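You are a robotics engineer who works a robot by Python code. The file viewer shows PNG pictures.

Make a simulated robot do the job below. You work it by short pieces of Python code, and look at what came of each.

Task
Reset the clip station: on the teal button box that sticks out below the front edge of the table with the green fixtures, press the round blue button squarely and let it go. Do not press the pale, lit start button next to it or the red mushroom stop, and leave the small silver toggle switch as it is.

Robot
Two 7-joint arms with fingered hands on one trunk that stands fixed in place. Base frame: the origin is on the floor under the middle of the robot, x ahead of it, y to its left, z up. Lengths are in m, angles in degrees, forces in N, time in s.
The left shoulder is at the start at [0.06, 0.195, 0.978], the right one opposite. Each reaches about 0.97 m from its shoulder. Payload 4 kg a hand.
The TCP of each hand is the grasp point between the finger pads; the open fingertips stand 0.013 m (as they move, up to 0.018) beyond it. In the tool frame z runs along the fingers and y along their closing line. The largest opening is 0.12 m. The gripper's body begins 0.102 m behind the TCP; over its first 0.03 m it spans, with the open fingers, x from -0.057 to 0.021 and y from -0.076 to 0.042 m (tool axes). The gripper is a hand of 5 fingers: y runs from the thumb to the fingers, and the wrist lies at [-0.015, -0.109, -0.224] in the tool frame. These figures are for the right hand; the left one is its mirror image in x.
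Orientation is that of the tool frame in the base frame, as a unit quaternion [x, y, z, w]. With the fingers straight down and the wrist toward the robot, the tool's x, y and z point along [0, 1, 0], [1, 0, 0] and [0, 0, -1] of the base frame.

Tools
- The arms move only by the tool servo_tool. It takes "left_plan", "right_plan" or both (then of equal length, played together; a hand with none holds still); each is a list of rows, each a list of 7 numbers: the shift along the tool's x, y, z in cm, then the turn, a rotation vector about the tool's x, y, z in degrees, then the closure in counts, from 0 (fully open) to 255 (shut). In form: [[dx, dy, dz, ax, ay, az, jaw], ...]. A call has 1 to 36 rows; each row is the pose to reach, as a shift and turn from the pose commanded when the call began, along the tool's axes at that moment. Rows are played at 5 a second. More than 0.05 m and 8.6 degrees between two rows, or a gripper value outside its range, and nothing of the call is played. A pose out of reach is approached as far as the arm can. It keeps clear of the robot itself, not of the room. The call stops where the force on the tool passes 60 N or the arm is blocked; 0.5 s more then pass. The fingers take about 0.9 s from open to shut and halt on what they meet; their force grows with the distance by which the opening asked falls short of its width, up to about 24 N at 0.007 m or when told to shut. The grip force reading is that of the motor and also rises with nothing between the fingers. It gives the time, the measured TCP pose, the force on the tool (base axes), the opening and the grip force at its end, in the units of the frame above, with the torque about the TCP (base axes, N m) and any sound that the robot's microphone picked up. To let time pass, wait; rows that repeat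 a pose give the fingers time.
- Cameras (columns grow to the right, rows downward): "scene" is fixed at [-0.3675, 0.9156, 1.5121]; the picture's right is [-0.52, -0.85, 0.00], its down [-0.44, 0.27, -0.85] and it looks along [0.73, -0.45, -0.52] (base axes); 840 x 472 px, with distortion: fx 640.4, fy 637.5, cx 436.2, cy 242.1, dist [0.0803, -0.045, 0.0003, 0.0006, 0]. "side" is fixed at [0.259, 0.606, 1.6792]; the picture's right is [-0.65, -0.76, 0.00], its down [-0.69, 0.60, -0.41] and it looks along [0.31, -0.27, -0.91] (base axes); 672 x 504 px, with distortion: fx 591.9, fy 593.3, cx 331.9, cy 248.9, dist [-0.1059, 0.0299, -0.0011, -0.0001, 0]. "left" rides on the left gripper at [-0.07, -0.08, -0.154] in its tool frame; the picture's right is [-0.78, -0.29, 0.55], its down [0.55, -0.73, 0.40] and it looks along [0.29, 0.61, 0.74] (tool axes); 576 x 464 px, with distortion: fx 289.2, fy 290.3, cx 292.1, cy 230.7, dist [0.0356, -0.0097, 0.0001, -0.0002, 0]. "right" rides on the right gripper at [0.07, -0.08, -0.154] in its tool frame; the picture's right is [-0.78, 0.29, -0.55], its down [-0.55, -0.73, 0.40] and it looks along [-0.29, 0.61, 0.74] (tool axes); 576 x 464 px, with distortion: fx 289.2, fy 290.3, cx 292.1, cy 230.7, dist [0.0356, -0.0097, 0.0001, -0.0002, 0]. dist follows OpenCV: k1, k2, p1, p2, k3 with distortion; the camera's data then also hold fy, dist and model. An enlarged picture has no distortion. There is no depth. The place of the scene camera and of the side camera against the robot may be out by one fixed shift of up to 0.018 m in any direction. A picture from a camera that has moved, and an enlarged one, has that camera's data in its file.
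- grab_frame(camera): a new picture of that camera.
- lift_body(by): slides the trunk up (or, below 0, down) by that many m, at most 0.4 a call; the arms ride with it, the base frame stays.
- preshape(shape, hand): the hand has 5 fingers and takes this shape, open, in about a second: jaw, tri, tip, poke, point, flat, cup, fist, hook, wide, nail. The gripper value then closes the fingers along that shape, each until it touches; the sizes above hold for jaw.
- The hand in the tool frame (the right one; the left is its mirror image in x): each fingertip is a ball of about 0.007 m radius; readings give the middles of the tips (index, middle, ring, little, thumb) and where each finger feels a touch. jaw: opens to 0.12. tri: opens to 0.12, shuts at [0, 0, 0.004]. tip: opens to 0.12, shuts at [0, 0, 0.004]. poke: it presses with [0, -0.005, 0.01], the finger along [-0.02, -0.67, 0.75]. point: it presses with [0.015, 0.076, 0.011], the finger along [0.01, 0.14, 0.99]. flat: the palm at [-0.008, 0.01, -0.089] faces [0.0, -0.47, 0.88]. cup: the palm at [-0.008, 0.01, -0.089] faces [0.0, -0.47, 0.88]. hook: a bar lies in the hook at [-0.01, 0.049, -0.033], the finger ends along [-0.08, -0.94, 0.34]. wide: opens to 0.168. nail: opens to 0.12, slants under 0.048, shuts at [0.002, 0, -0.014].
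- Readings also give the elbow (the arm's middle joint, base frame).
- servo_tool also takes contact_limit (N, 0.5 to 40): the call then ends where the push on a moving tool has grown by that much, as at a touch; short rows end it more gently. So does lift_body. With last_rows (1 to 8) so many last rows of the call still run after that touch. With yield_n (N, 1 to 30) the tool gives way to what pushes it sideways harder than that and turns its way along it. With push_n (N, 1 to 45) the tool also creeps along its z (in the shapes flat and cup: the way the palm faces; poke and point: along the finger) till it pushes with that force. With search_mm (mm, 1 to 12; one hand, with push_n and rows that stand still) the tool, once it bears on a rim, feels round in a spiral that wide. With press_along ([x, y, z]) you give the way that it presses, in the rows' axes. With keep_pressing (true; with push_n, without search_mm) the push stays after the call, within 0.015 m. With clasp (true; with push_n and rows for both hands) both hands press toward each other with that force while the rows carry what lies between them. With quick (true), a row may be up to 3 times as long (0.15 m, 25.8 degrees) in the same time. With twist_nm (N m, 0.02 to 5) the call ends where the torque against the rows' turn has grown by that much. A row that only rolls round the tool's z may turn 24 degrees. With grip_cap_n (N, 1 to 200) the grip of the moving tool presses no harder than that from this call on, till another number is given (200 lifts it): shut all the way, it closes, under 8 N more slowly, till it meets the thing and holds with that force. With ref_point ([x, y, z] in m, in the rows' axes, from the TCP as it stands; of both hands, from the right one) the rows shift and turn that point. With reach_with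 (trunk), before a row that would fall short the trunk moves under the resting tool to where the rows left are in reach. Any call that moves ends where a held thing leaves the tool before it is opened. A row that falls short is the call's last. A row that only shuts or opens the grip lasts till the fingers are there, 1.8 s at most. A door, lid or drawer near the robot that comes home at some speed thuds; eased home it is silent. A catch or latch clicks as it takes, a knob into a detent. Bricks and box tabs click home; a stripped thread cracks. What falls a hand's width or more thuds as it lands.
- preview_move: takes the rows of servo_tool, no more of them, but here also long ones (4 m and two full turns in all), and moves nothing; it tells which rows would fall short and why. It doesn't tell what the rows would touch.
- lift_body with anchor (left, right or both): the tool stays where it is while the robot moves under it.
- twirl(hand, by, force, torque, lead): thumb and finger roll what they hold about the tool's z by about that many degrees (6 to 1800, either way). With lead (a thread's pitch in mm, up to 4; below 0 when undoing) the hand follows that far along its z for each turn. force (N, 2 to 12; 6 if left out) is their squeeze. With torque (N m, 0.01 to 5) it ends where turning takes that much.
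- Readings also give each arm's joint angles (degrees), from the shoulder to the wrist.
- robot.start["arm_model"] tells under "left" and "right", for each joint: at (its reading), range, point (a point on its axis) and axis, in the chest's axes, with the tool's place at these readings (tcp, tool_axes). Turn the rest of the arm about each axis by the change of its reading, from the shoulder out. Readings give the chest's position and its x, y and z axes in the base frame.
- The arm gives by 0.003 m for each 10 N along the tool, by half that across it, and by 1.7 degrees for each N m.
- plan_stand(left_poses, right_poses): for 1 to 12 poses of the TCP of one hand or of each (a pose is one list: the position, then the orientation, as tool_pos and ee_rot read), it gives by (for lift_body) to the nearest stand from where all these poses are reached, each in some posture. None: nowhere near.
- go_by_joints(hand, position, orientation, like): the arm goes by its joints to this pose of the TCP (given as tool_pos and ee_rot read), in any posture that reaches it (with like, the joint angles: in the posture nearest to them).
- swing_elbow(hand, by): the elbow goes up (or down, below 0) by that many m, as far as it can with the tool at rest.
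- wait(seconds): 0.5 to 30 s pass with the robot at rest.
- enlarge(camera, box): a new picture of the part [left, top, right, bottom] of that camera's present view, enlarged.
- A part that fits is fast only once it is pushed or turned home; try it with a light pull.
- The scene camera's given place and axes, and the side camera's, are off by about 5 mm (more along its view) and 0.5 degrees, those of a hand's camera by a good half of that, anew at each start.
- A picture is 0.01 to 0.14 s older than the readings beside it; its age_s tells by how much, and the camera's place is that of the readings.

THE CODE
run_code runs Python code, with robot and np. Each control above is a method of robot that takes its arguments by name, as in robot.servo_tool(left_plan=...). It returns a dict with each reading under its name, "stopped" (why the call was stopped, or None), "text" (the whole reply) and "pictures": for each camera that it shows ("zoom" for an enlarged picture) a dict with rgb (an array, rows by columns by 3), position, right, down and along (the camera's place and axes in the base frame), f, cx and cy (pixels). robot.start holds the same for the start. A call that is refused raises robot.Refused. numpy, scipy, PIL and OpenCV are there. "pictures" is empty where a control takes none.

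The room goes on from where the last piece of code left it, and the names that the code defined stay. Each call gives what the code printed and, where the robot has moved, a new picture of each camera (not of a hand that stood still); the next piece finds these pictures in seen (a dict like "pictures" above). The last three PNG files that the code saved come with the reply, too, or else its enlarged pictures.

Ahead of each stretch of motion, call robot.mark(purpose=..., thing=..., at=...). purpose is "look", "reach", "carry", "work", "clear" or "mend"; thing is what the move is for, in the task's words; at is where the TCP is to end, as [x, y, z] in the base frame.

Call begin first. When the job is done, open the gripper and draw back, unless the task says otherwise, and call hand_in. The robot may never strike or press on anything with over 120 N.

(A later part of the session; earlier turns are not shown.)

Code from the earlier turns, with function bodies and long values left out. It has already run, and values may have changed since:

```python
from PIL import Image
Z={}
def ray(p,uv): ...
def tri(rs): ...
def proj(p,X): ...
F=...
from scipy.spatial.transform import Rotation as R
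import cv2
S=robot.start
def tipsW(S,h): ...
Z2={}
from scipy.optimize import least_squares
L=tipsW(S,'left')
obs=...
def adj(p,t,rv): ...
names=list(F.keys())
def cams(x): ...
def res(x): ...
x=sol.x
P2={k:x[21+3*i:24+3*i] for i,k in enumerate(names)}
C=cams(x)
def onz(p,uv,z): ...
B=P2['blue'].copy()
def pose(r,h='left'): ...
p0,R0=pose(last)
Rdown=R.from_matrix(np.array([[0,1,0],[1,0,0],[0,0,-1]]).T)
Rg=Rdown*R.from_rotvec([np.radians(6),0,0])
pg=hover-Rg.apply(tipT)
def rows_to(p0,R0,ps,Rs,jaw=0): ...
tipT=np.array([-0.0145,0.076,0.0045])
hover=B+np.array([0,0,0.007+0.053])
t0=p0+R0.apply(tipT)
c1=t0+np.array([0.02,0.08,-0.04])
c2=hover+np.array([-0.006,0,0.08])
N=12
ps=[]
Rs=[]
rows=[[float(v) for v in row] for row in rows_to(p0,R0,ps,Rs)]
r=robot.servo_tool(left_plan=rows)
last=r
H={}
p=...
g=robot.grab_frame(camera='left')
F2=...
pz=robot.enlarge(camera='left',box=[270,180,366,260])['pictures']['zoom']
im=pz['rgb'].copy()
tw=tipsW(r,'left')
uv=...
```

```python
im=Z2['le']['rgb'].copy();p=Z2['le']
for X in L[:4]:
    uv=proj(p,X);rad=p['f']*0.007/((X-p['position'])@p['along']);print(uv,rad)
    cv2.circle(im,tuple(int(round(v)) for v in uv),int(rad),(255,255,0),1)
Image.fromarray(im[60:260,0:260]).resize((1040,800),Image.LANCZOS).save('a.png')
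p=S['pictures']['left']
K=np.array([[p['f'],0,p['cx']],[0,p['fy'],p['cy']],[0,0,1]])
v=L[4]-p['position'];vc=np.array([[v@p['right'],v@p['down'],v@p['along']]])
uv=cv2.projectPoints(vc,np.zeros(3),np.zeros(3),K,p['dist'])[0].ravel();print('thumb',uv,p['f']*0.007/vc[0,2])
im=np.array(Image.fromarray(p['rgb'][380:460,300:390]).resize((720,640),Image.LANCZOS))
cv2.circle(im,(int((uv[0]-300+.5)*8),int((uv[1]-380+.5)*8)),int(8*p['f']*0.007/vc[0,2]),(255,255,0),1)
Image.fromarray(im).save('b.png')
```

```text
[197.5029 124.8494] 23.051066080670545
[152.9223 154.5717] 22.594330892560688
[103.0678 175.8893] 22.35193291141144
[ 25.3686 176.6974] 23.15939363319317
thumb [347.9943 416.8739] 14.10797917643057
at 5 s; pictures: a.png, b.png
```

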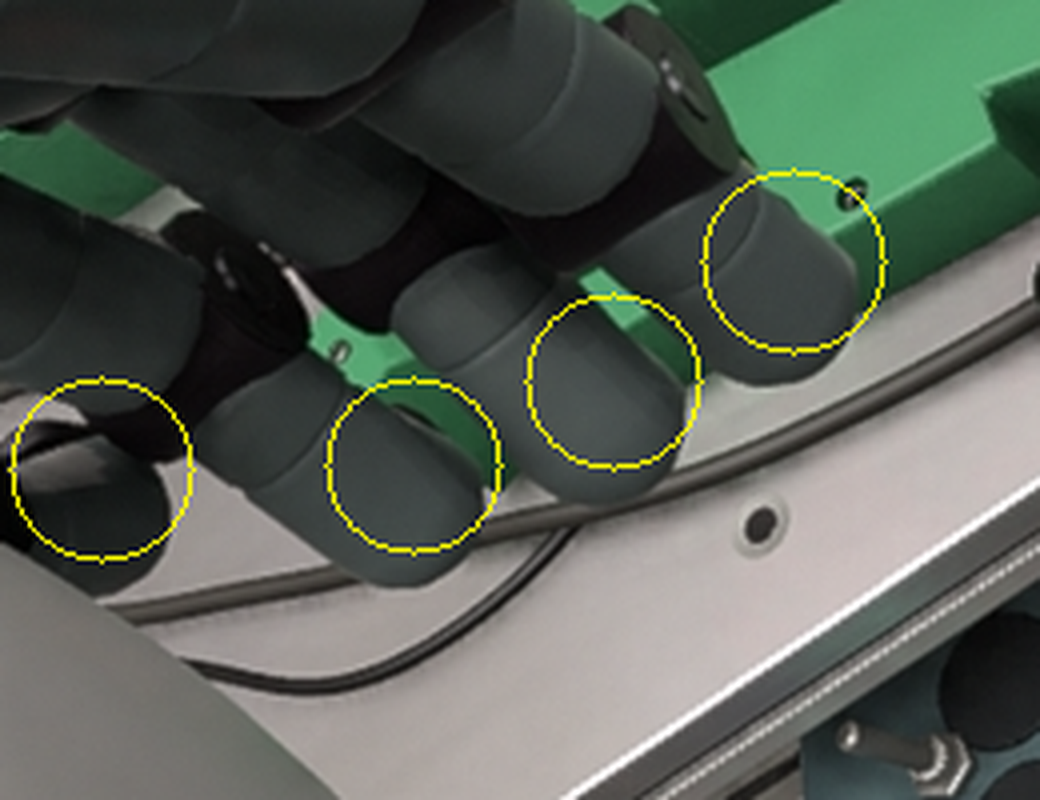

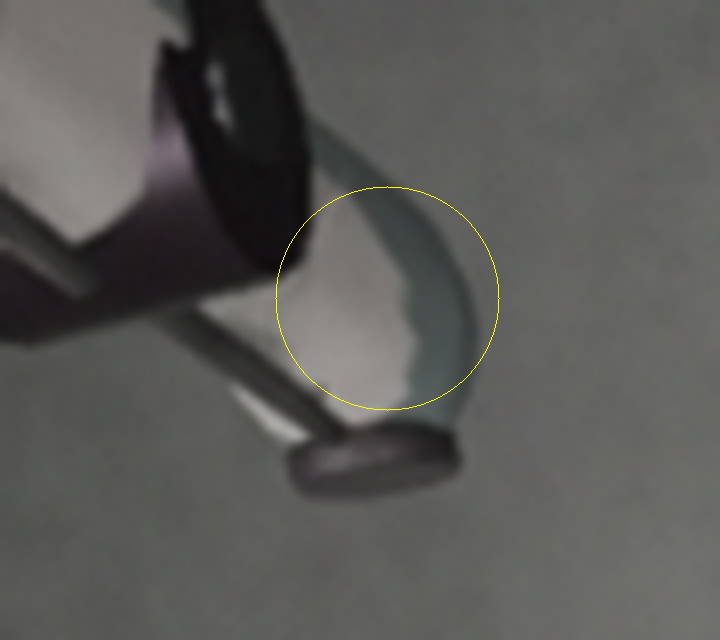

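```python
def adjm(p,t,rv):
    Mx=np.array([p['right'],p['down'],p['along']]).T
    return adj(p,Mx@t,Mx@rv)
und=cv2.undistortPoints(np.array([[[344.8,422.6]]]),K,S['pictures']['left']['dist']).ravel()
pl=S['pictures']['left']
hobs=[(Z2['le'],L[0],(192,133.7),2),(Z2['le'],L[1],(149.3,164.5),2),(Z2['le'],L[2],(99,184.5),2),(Z2['le'],L[3],(21,187.5),2.5),
(pl,L[4],(pl['cx']+pl['f']*und[0],pl['cy']+pl['f']*und[1]),2),(H['z'],tw[0],(111,160),5),(H['z'],tw[4],(60,165),6)]
def res2(x):
    c=cams(x);rr=[]
    for nm,X,uv in obs:
        cam='scene' if nm.startswith('sc') else 'side'
        rr+=list((proj(adj(Z2[nm],*c[cam]),X)-uv)/3.0)
    for p,X,uv,sd in hobs:
        rr+=list((proj(adjm(p,*c['left']),X)-uv)/sd)
    for i,k in enumerate(names):
        X=x[21+3*i:24+3*i]
        for cam,uv in F[k].items():
            q=adjm(Z[cam],*c[cam]) if cam=='left' else adj(Z[cam],*c[cam])
            if cam=='left': q=adj(q,x[-6:-3],x[-3:])
            rr+=list((proj(q,X)-uv)/1.0)
        rr+=list((proj(adjm(H['le'],*c['left']),X)-F2[k])/1.0)
    rr+=list(x[0:3]/0.01)+list(x[3:6]/0.003)+list(x[6:9]/np.radians(.3))+list(x[9:12]/0.003)+list(x[12:15]/np.radians(.3))+list(x[15:18]/0.002)+list(x[18:21]/np.radians(.25))
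    rr+=list(x[-6:-3]/0.0005)+list(x[-3:]/np.radians(.1))
    return np.array(rr)
sol2=least_squares(res2,np.concatenate([x,np.zeros(6)]));x2=sol2.x
print(x2[:21].reshape(-1,3),x2[-6:],sol2.cost)
P3={k:x2[21+3*i:24+3*i] for i,k in enumerate(names)}
for k in P3:print(k,P3[k])
print('sd',np.sqrt(np.diag(np.linalg.inv(sol2.jac.T@sol2.jac)))[21:24])
pts=np.array([P3[k] for k in ['sl','sr','b1','b2','b3','dcy']])
print(np.linalg.svd(pts-pts.mean(0))[2])
C2=cams(x2)
q=adjm(H['le'],*C2['left'])
for uv in [(30,82),(140,0),(70,100),(205,0)]:print('edge',onz(q,uv,0.86),onz(q,uv,0.85))
print('blue dia',np.linalg.norm(onz(q,(222,272),P3['blue'][2])-onz(q,(288,262),P3['blue'][2])))
print('tip',tw[0],'to go',P3['blue']+[0,0,0.007]-tw[0])
```

```text
[[ 0.0087  0.0025  0.0079]
 [ 0.0005 -0.0009  0.0014]
 [ 0.0012  0.0041  0.0018]
 [ 0.0003  0.0011 -0.0007]
 [ 0.003   0.0012  0.0061]
 [ 0.0001 -0.0033 -0.0007]
 [-0.0011  0.0044 -0.0023]] [-0.0004 -0.     -0.0003 -0.0007  0.003   0.0005] 13.96664446869323
blue [0.5084 0.6419 0.7901]
white [0.5051 0.6174 0.7901]
sl [0.489  0.6669 0.7788]
sr [0.4755 0.6167 0.7788]
b1 [0.5426 0.6354 0.7799]
b2 [0.5376 0.6104 0.7799]
b3 [0.5662 0.6055 0.7805]
tog [0.5585 0.6264 0.8037]
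dcy [0.4881 0.6266 0.7801]
sd [0.001  0.0005 0.0014]
[[ 0.9376 -0.3475  0.0145]
 [-0.3476 -0.9376  0.004 ]
 [-0.0122  0.0088  0.9999]]
edge [0.5385 0.651  0.86  ] [0.5486 0.6549 0.85  ]
edge [0.5373 0.6205 0.86  ] [0.5474 0.6227 0.85  ]
edge [0.5269 0.6442 0.86  ] [0.5363 0.6477 0.85  ]
edge [0.5259 0.6087 0.86  ] [0.5353 0.6101 0.85  ]
blue dia 0.018488611985043393
tip [0.5036 0.6426 0.8564] to go [ 0.0048 -0.0007 -0.0593]
at 5 s; pictures: none, as the robot has not moved
```

```python
B=P3['blue'].copy()
tipT=np.array([-0.0143,0.0755,0.004])
p0,R0=pose(last)
t0=p0+R0.apply(tipT)
goal=B+np.array([0,0,0.007+0.008])
d=goal-t0;print(d)
N=6;ps=[]
for i in range(1,N+1):
    s=i/N;sz=s*s*(3-2*s);sx=min(1,s*1.5);sx=sx*sx*(3-2*sx)
    ps.append(p0+d*np.array([sx,sx,sz]))
rows=[[float(v) for v in row] for row in rows_to(p0,R0,ps,[R0]*N)]
print(robot.preview_move(left_plan=rows)['text'])
robot.mark(purpose='reach',thing='round blue button',at=[float(v) for v in ps[-1]])
r=robot.servo_tool(left_plan=rows);last=r
print(r['text']);print('aim',ps[-1],goal,'tip',tipsW(r,'left')[0])
for nm,cam,box in [('le','left',[250,160,370,260]),('sc','scene',[280,290,370,390])]:
    p=robot.enlarge(camera=cam,box=box)['pictures']['zoom'];H[nm+'2']=p
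    Image.fromarray(p['rgb']).save(nm+'.png')
```

```text
[ 0.0049 -0.0001 -0.0511]
every row is in reach
left fingertips at the last pose, as now bent (base frame): [[0.509, 0.643, 0.803], [0.431, 0.666, 0.884], [0.43, 0.681, 0.891], [0.431, 0.692, 0.895], [0.484, 0.637, 0.84]]
time: 6.8
left_tool_pos: [0.4339, 0.6581, 0.8166]
left_ee_rot: [0.708, 0.705, -0.034, -0.037]
left_ft_force: [-0.4, -0.4, 0.0]
left_torque: [0.01, -0.02, 0.03]
left_opening: 0.0001
left_grasp_force: 0.1
left_shape: point
left_fingertips: [[-0.0137, 0.0756, 0.0038], [0.0084, -0.0115, -0.0687], [0.0234, -0.0118, -0.0749], [0.0364, -0.0121, -0.0793], [-0.0203, 0.0465, -0.0299]]
left_joint angles: [42.1, 22.0, -9.2, 84.2, 23.4, 41.2, -68.7]
left_elbow: [0.1819, 0.4091, 1.2303]
right_tool_pos: [0.4869, 0.0545, 1.0559]
right_ee_rot: [0.707, 0.707, -0.001, 0.001]
right_ft_force: [-0.5, 0.7, -0.5]
right_torque: [0.03, -0.01, 0.02]
right_opening: 0.12
right_grasp_force: 0.0
right_shape: jaw
right_fingertips: [[0.0066, 0.0662, 0.0047], [-0.0114, 0.0667, 0.0058], [-0.0273, 0.068, -0.0008], [-0.0433, 0.0698, -0.0184], [-0.0001, -0.0679, 0.0025]]
right_joint angles: [-44.7, 13.6, -6.0, 96.7, 137.1, -57.1, -127.6]
right_elbow: [0.1474, -0.2321, 1.3168]
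left joints allow a turn about the tool's z of: [90.0, -190.0]
trunk travel left (down, up): [-0.4, 0.19]
chest position: [0.0027, 0.0012, 0.9772]
chest axes: [[1.0, 0.0, -0.0014], [0.0, 1.0, -0.0015], [0.0014, 0.0015, 1.0]]
aim [0.4337 0.6564 0.8167] [0.5084 0.6419 0.8051] tip [0.5087 0.6441 0.8052]
at 7 s; pictures: scene, left, side, le.png, sc.png
```

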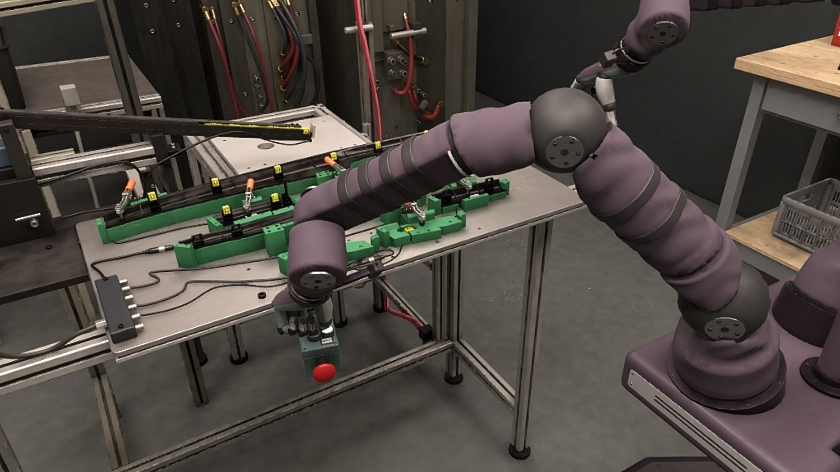

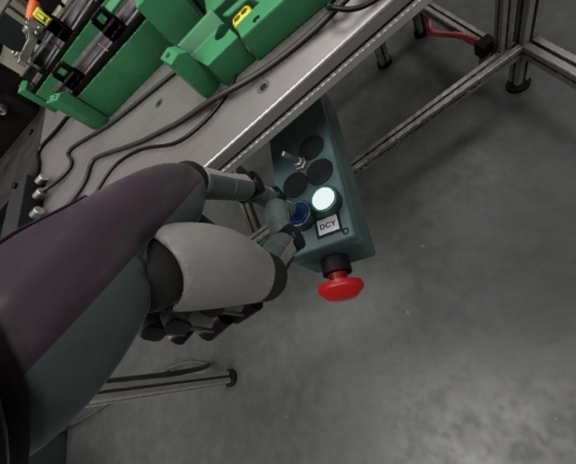

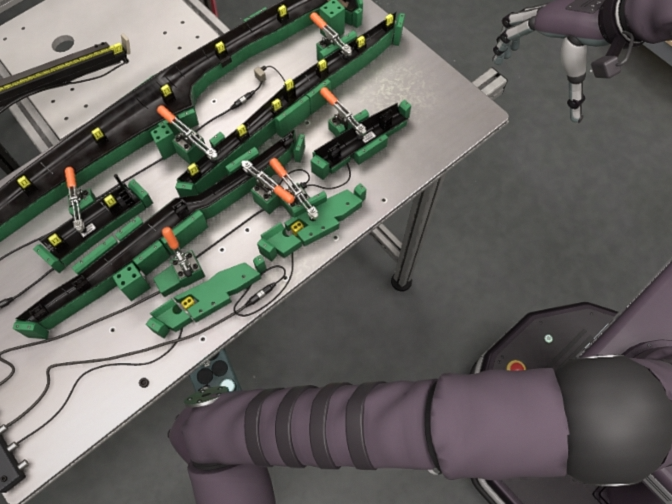

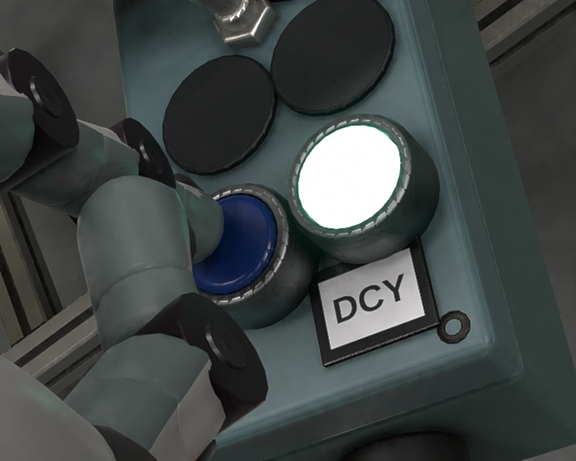

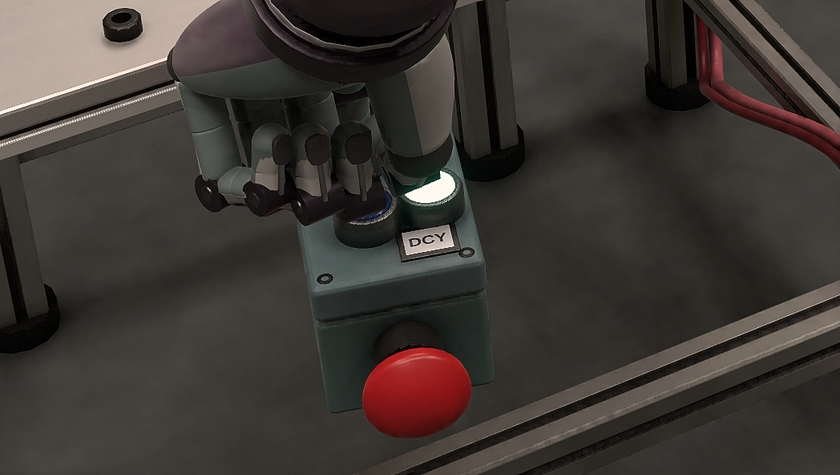

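```python
q=adjm(H['le2'],*C2['left'])
for k,uv in {'white':(349.5,176.5),'sr':(454,327),'b1':(220,114),'b2':(333,54),'dcy':(370,300),'blue':None}.items():
    print(k,proj(q,P3[k]),uv, None if uv is None else onz(q,uv,P3[k][2])-P3[k])
t=tipsW(last,'left')[0];print('tip px',proj(q,t),q['f']*0.007/((t-q['position'])@q['along']))
print('tip seen',onz(q,(183,223),t[2])-t)
```

```text
white [355.144  177.9129] (349.5, 176.5) [0.0009 0.0007 0.    ]
sr [459.1649 329.3213] (454, 327) [0.0009 0.0006 0.    ]
b1 [224.8503 116.5615] (220, 114) [0.0013 0.0007 0.    ]
b2 [338.0937  56.4824] (333, 54) [0.0012 0.0006 0.    ]
dcy [375.9474 302.3991] (370, 300) [0.0011 0.0007 0.    ]
blue [235.3559 244.8382] None None
tip px [180.7917 218.4181] 41.08977398131042
tip seen [-0.0011  0.      0.    ]
at 7 s; pictures: none, as the robot has not moved
```

```python
p0,R0=pose(last)
zs=[0.002,0.004,0.006]+[0.006+0.0015*i for i in range(1,10)]
ps=[p0+np.array([0.001*min(1,(i+1)/2),-0.0015*min(1,(i+1)/2),-z]) for i,z in enumerate(zs)]
rows=[[float(v) for v in row] for row in rows_to(p0,R0,ps,[R0]*len(ps))]
robot.mark(purpose='work',thing='round blue button',at=[float(v) for v in p0+[0.001,-0.0015,-0.013]])
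r=robot.servo_tool(left_plan=rows,contact_limit=9);last=r
print(r['text']);print('tip',tipsW(r,'left')[0])
for nm,cam,box in [('le','left',[250,160,370,260]),('sc','scene',[280,290,370,390])]:
    p=robot.enlarge(camera=cam,box=box)['pictures']['zoom'];H[nm+'3']=p
    Image.fromarray(p['rgb']).save(nm+'.png')
```

```text
time: 8.8
left_tool_pos: [0.4377, 0.6556, 0.8092]
left_ee_rot: [0.707, 0.706, -0.028, -0.031]
left_ft_force: [-0.9, 1.5, 2.0]
left_torque: [0.01, -0.12, 0.01]
left_opening: 0.1139
left_grasp_force: 0.1
left_shape: point
left_fingertips: [[-0.0137, 0.0756, 0.0038], [0.0084, -0.0115, -0.0687], [0.0234, -0.0118, -0.0749], [0.0364, -0.0121, -0.0793], [-0.0203, 0.0465, -0.0299]]
left_touch: [[-0.0152, 0.0769, 0.0102], -, -, -, -]
left_joint angles: [42.7, 22.1, -8.5, 84.8, 24.7, 40.0, -70.0]
left_elbow: [0.1801, 0.4143, 1.2295]
right_tool_pos: [0.4867, 0.054, 1.0556]
right_ee_rot: [0.707, 0.707, -0.001, 0.001]
right_ft_force: [0.3, 0.7, -0.6]
right_torque: [-0.01, 0.01, -0.03]
right_opening: 0.12
right_grasp_force: 0.2
right_shape: jaw
right_fingertips: [[0.0066, 0.0662, 0.0047], [-0.0114, 0.0667, 0.0058], [-0.0273, 0.068, -0.0008], [-0.0433, 0.0698, -0.0184], [-0.0001, -0.0679, 0.0025]]
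right_joint angles: [-44.6, 13.7, -6.0, 96.7, 137.1, -57.1, -127.6]
right_elbow: [0.1492, -0.2302, 1.3197]
left joints allow a turn about the tool's z of: [90.0, -190.0]
trunk travel left (down, up): [-0.4, 0.19]
chest position: [0.0026, 0.0011, 0.9771]
chest axes: [[1.0, -0.0001, -0.0012], [0.0001, 1.0, -0.0014], [0.0012, 0.0014, 1.0]]
stopped in row 8 (left hand): the force on the tool changed by as much as was asked; the commanded pose now lies on the row's line, as far along as the tool got
tip [0.5127 0.6418 0.7991]
at 9 s; pictures: scene, left, side, le.png, sc.png
```

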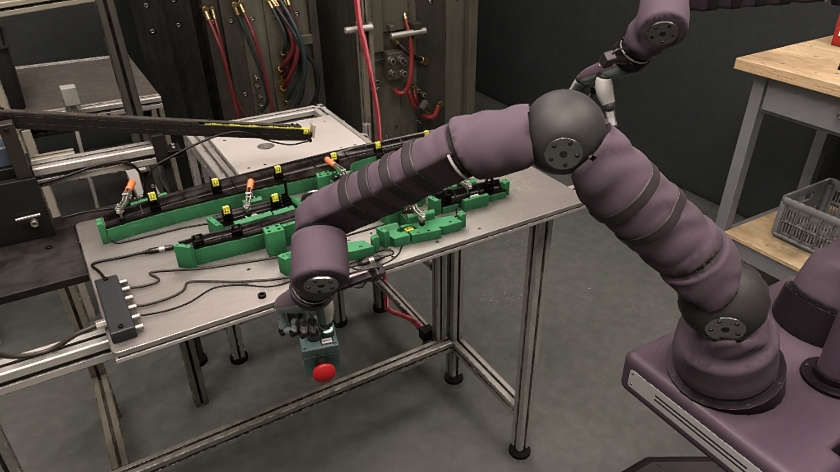

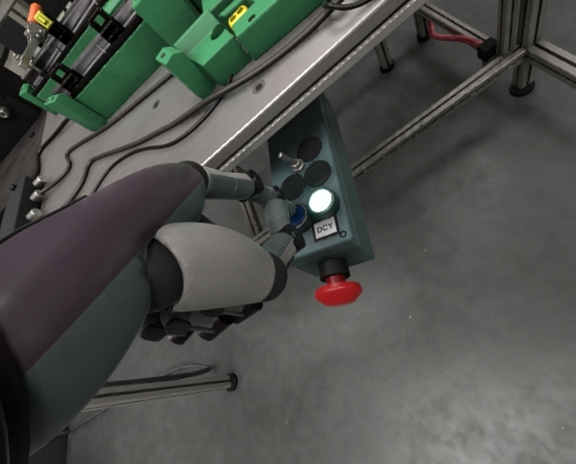

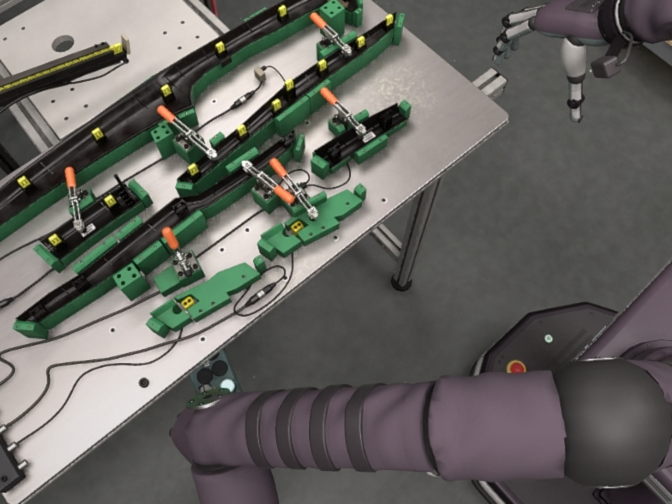

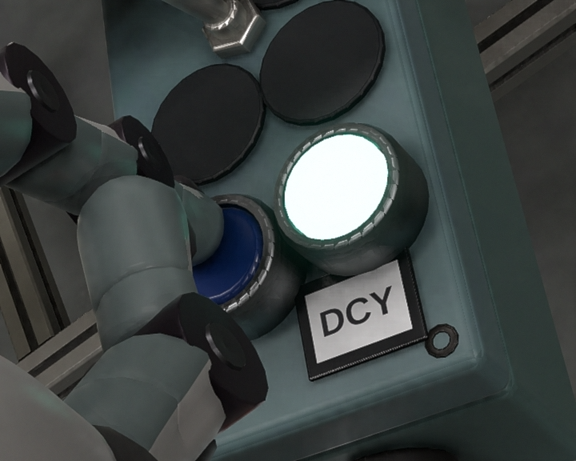

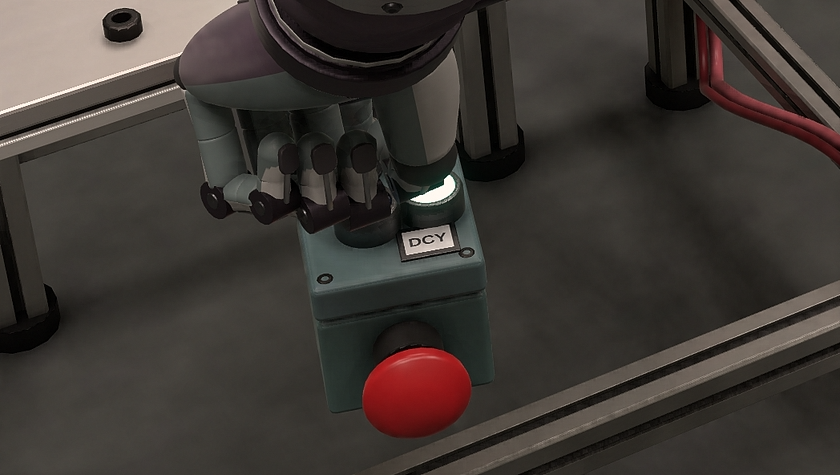

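```python
q=adjm(H['le3'],*C2['left'])
print(H['le3']['position'],H['le2']['position'])
for k,uv in {'white':(336,186),'sr':(442,340),'b1':(207,124),'b2':(322,62),'dcy':(357,312),'blue':None}.items():
    print(k,proj(q,P3[k]),uv, None if uv is None else onz(q,uv,P3[k][2])-P3[k], None if uv is None else onz(q,uv,P3[k][2]+0.002)-P3[k])
p1,R1=pose(last)
t=tipsW(last,'left')[0];print('tip px',proj(q,t),t)
print('touch',p1+R1.apply([-0.0152,0.0769,0.0102]))
# hand camera pose in the tool frame, in the three pictures
print(R1.inv().apply(H['le3']['position']-p1),R1.inv().apply(H['le3']['along']))
print(R0.inv().apply(H['le2']['position']-p0),R0.inv().apply(H['le2']['along']))
pz=robot.enlarge(camera='left',box=[275,190,335,240])['pictures']['zoom'];H['z3']=pz
Image.fromarray(pz['rgb']).save('a.png')
```

```text
[0.3697 0.5836 0.9708] [0.3692 0.5879 0.9775]
white [332.5843 194.8038] (336, 186) [ 0.0011 -0.0012  0.    ] [-0.0004 -0.0016  0.002 ]
sr [437.3118 349.6361] (442, 340) [ 0.001  -0.0014  0.    ] [-0.     -0.0018  0.002 ]
b1 [205.0932 132.1245] (207, 124) [ 0.0014 -0.0011  0.    ] [-0.0004 -0.0016  0.002 ]
b2 [319.0428  71.4987] (322, 62) [ 0.0015 -0.0014  0.    ] [-0.0003 -0.0017  0.002 ]
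dcy [353.6906 321.6736] (357, 312) [ 0.0013 -0.0013  0.    ] [ 0.     -0.0017  0.002 ]
blue [211.7104 262.424 ] None None None
tip px [176.8631 224.4726] [0.5127 0.6418 0.7991]
touch [0.5135 0.6403 0.7926]
[-0.0714 -0.0811 -0.1557] [0.287  0.6115 0.7373]
[-0.0698 -0.0802 -0.1539] [0.2873 0.6117 0.7371]
at 9 s; pictures: a.png
```

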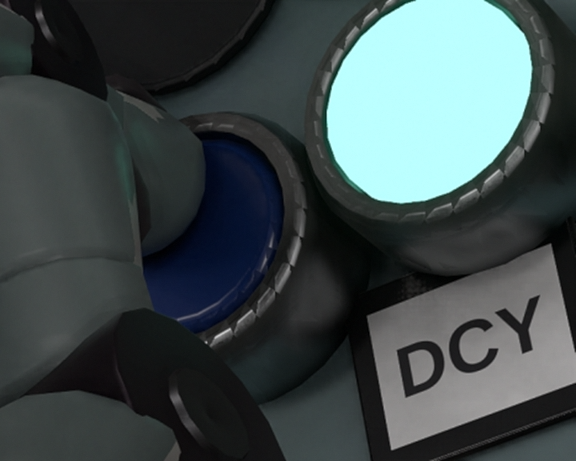

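```python
def step(offs,**kw):
    global last
    Rc=Rg
    rows=[[*(float(v) for v in Rc.inv().apply(np.array(o)/10.0)),0,0,0,0] for o in offs]
    last=robot.servo_tool(left_plan=rows,**kw)
    for l in last['text'].split('\n'):
        if not l.startswith(('right','trunk','chest')):print(l)
    print('tip',tipsW(last,'left')[0])
    return last
def look(tag):
    for nm,cam,box in [('le','left',[250,160,370,260]),('z','left',[275,190,335,240])]:
        p=robot.enlarge(camera=cam,box=box)['pictures']['zoom'];H[nm+tag]=p
        Image.fromarray(p['rgb']).save(nm+'.png')
robot.mark(purpose='work',thing='round blue button',at=[0.433,0.656,0.803])
r=step([(-2.5,0,0),(-5,0,-1),(-6.5,0,-2.5),(-8,0,-4.5)])
look('4')
```

```text
time: 10.3
left_tool_pos: [0.4283, 0.6544, 0.8059]
left_ee_rot: [0.706, 0.706, -0.033, -0.036]
left_ft_force: [1.1, -0.2, 4.0]
left_torque: [0.0, -0.27, 0.03]
left_opening: 0.0
left_grasp_force: 0.0
left_shape: point
left_fingertips: [[-0.0149, 0.0761, 0.0038], [0.0084, -0.0115, -0.0687], [0.0234, -0.0118, -0.0749], [0.0364, -0.0121, -0.0793], [-0.0203, 0.0465, -0.0299]]
left_touch: [[-0.0165, 0.081, 0.0092], -, -, -, -]
left_joint angles: [43.0, 21.8, -8.7, 85.8, 24.7, 39.9, -70.4]
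left_elbow: [0.1749, 0.4119, 1.2328]
left joints allow a turn about the tool's z of: [100.0, -200.0]
heard: click
tip [0.5037 0.6395 0.7946]
at 10 s; pictures: scene, left, side, le.png, z.png
```

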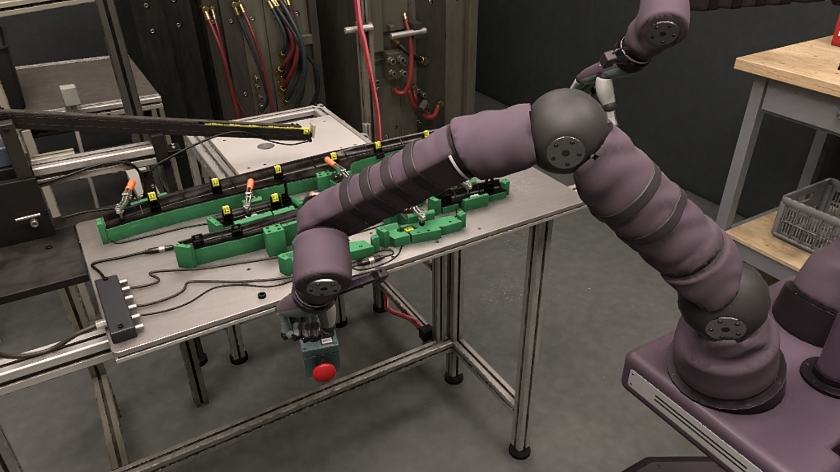

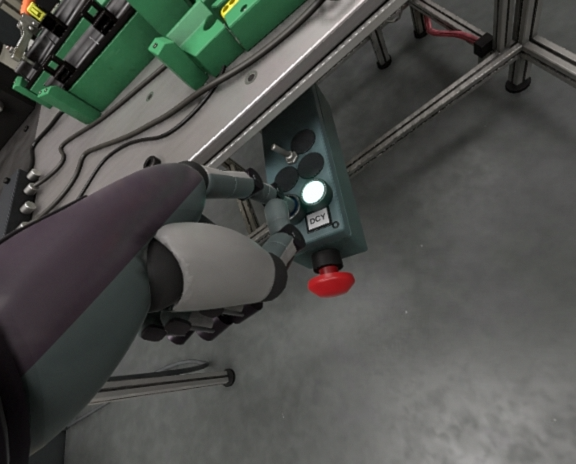

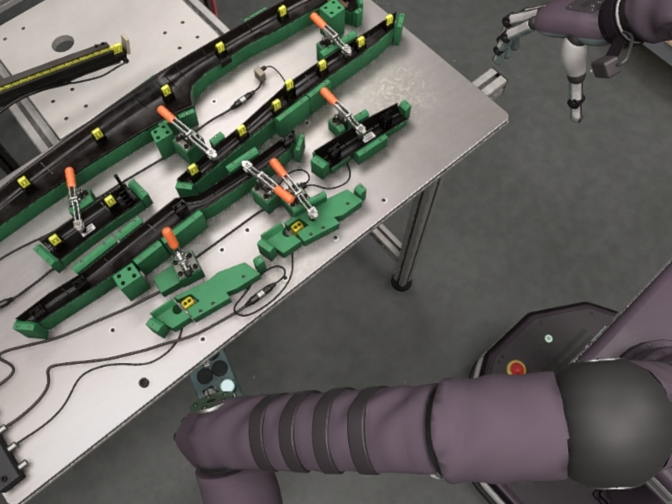

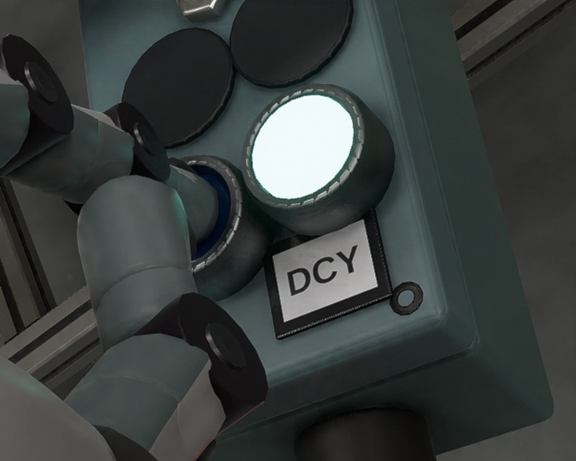

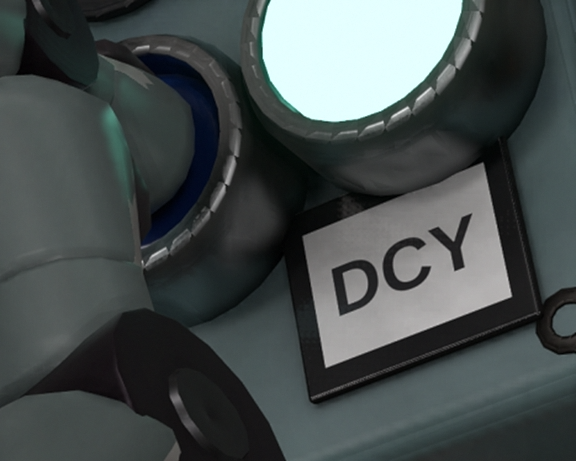

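```python
p0,R0=pose(last)
offs=[(0.3,0,3),(0.5,0,10),(0,0,23),(-3,-2,43),(-10,-8,69),(-20,-18,97),(-32,-31,122),(-43,-43,140),(-49,-49,148),(-50,-50,150)]
robot.mark(purpose='clear',thing='round blue button',at=[float(v) for v in p0+np.array(offs[-1])/1000])
r=step(offs)
for nm,cam,box in [('sc','scene',[270,285,370,395])]:
    p=robot.enlarge(camera=cam,box=box)['pictures']['zoom']
    Image.fromarray(p['rgb']).save(nm+'.png')
```

```text
time: 12.8
left_tool_pos: [0.379, 0.6049, 0.9542]
left_ee_rot: [0.706, 0.706, -0.035, -0.038]
left_ft_force: [-0.1, 0.3, -0.6]
left_torque: [0.0, 0.0, -0.03]
left_opening: 0.1142
left_grasp_force: 0.0
left_shape: point
left_fingertips: [[-0.014, 0.0751, 0.0043], [0.0084, -0.0115, -0.0687], [0.0234, -0.0118, -0.0749], [0.0364, -0.0121, -0.0793], [-0.0203, 0.0465, -0.0299]]
left_joint angles: [34.8, 0.3, -10.6, 94.9, 12.1, 49.9, -56.1]
left_elbow: [0.0891, 0.3408, 1.2991]
left joints allow a turn about the tool's z of: [90.0, -200.0]
tip [0.4533 0.5909 0.9421]
at 13 s; pictures: scene, left, side, sc.png
```

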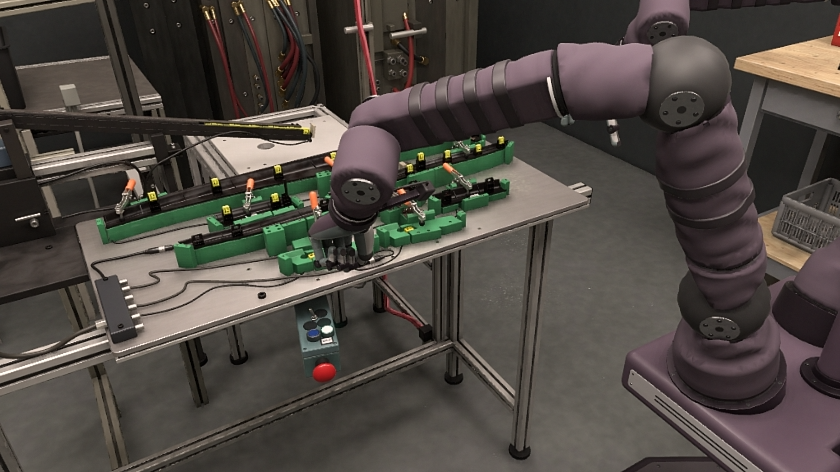

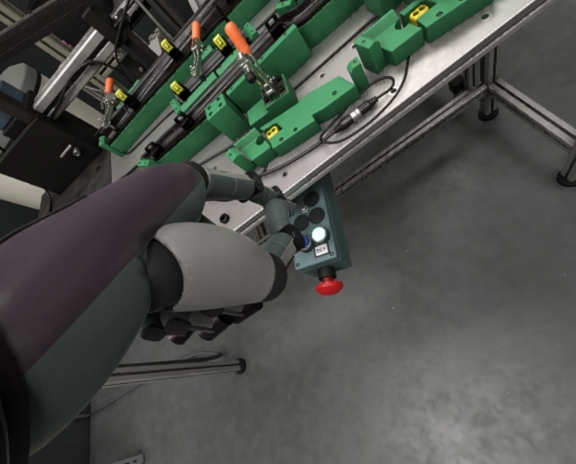

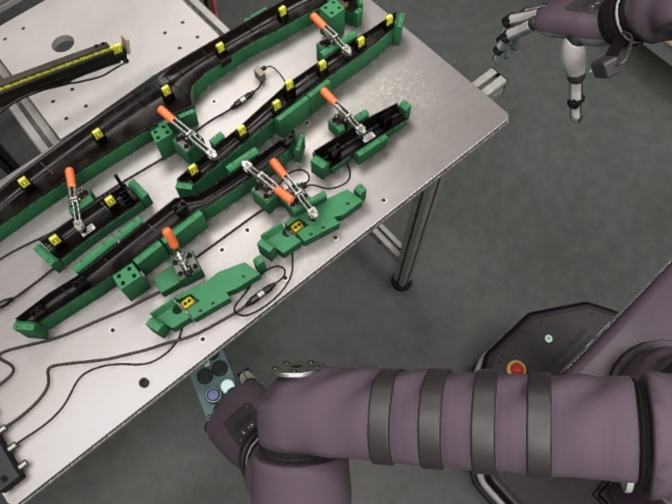

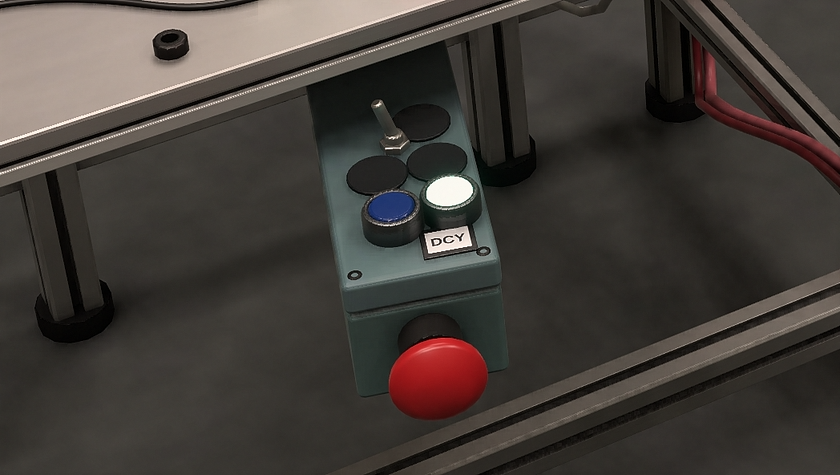

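```python
robot.mark(purpose='clear',thing='round blue button',at=[float(v) for v in last['left_tool_pos']])
last=robot.preshape(shape='jaw',hand='left')
print(last['text'])
p=robot.enlarge(camera='scene',box=[270,285,370,395])['pictures']['zoom']
Image.fromarray(np.vstack([Z['scene']['rgb'],p['rgb']])).save('a.png')
```

```text
time: 13.7
left_tool_pos: [0.379, 0.6048, 0.9544]
left_ee_rot: [0.706, 0.706, -0.035, -0.038]
left_ft_force: [0.2, 0.6, -0.4]
left_torque: [0.04, -0.03, 0.03]
left_opening: 0.1059
left_grasp_force: 0.0
left_shape: jaw
left_fingertips: [[-0.0064, 0.067, 0.0057], [0.0104, 0.0568, 0.0049], [0.0273, 0.0605, 0.001], [0.0449, 0.0589, -0.0133], [-0.0015, -0.0618, 0.0034]]
left_joint angles: [34.8, 0.3, -10.6, 94.8, 12.1, 50.0, -56.1]
left_elbow: [0.0889, 0.3413, 1.2982]
right_tool_pos: [0.4865, 0.054, 1.0556]
right_ee_rot: [0.707, 0.707, -0.001, 0.001]
right_ft_force: [0.9, -0.9, -0.2]
right_torque: [0.02, 0.03, -0.01]
right_opening: 0.12
right_grasp_force: 0.0
right_shape: jaw
right_fingertips: [[0.0066, 0.0662, 0.0047], [-0.0114, 0.0667, 0.0058], [-0.0273, 0.068, -0.0008], [-0.0433, 0.0698, -0.0184], [-0.0001, -0.0679, 0.0025]]
right_joint angles: [-44.6, 13.7, -6.0, 96.7, 137.1, -57.1, -127.6]
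right_elbow: [0.1462, -0.2307, 1.3205]
trunk travel left (down, up): [-0.4, 0.19]
chest position: [0.0025, 0.0009, 0.9772]
chest axes: [[1.0, 0.0, -0.0011], [0.0, 1.0, -0.0013], [0.0011, 0.0013, 1.0]]
at 14 s; pictures: scene, side, a.png
```

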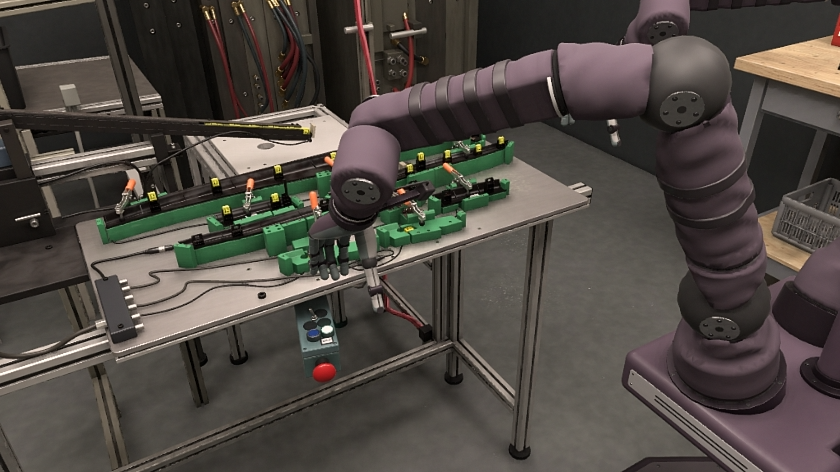

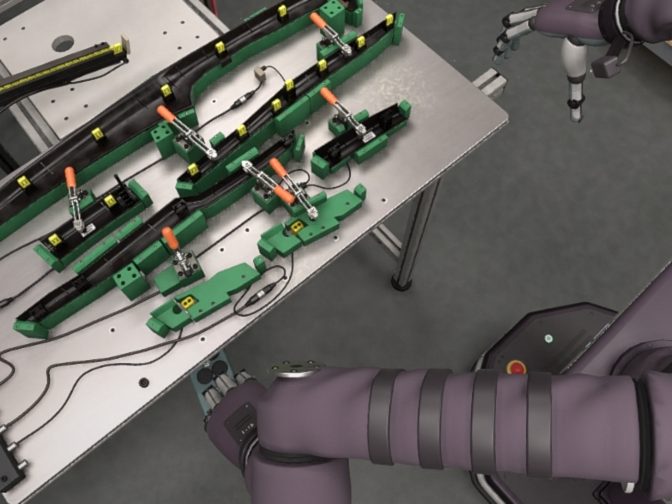

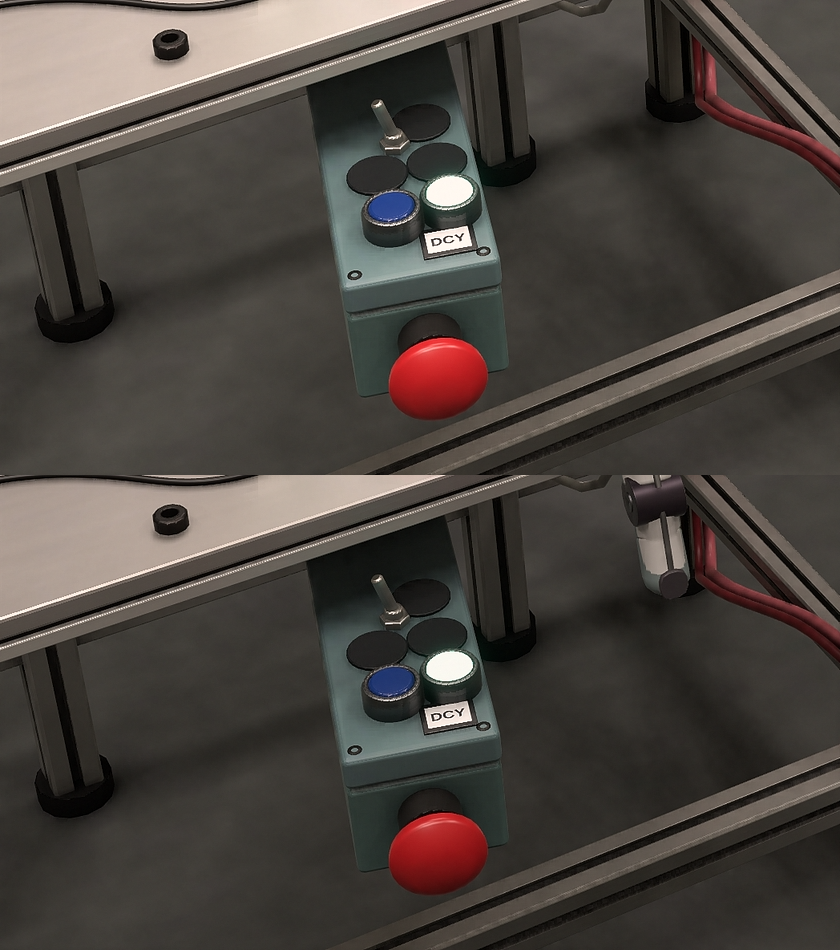

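Request:
hand_in()

```text
Handed in.
```

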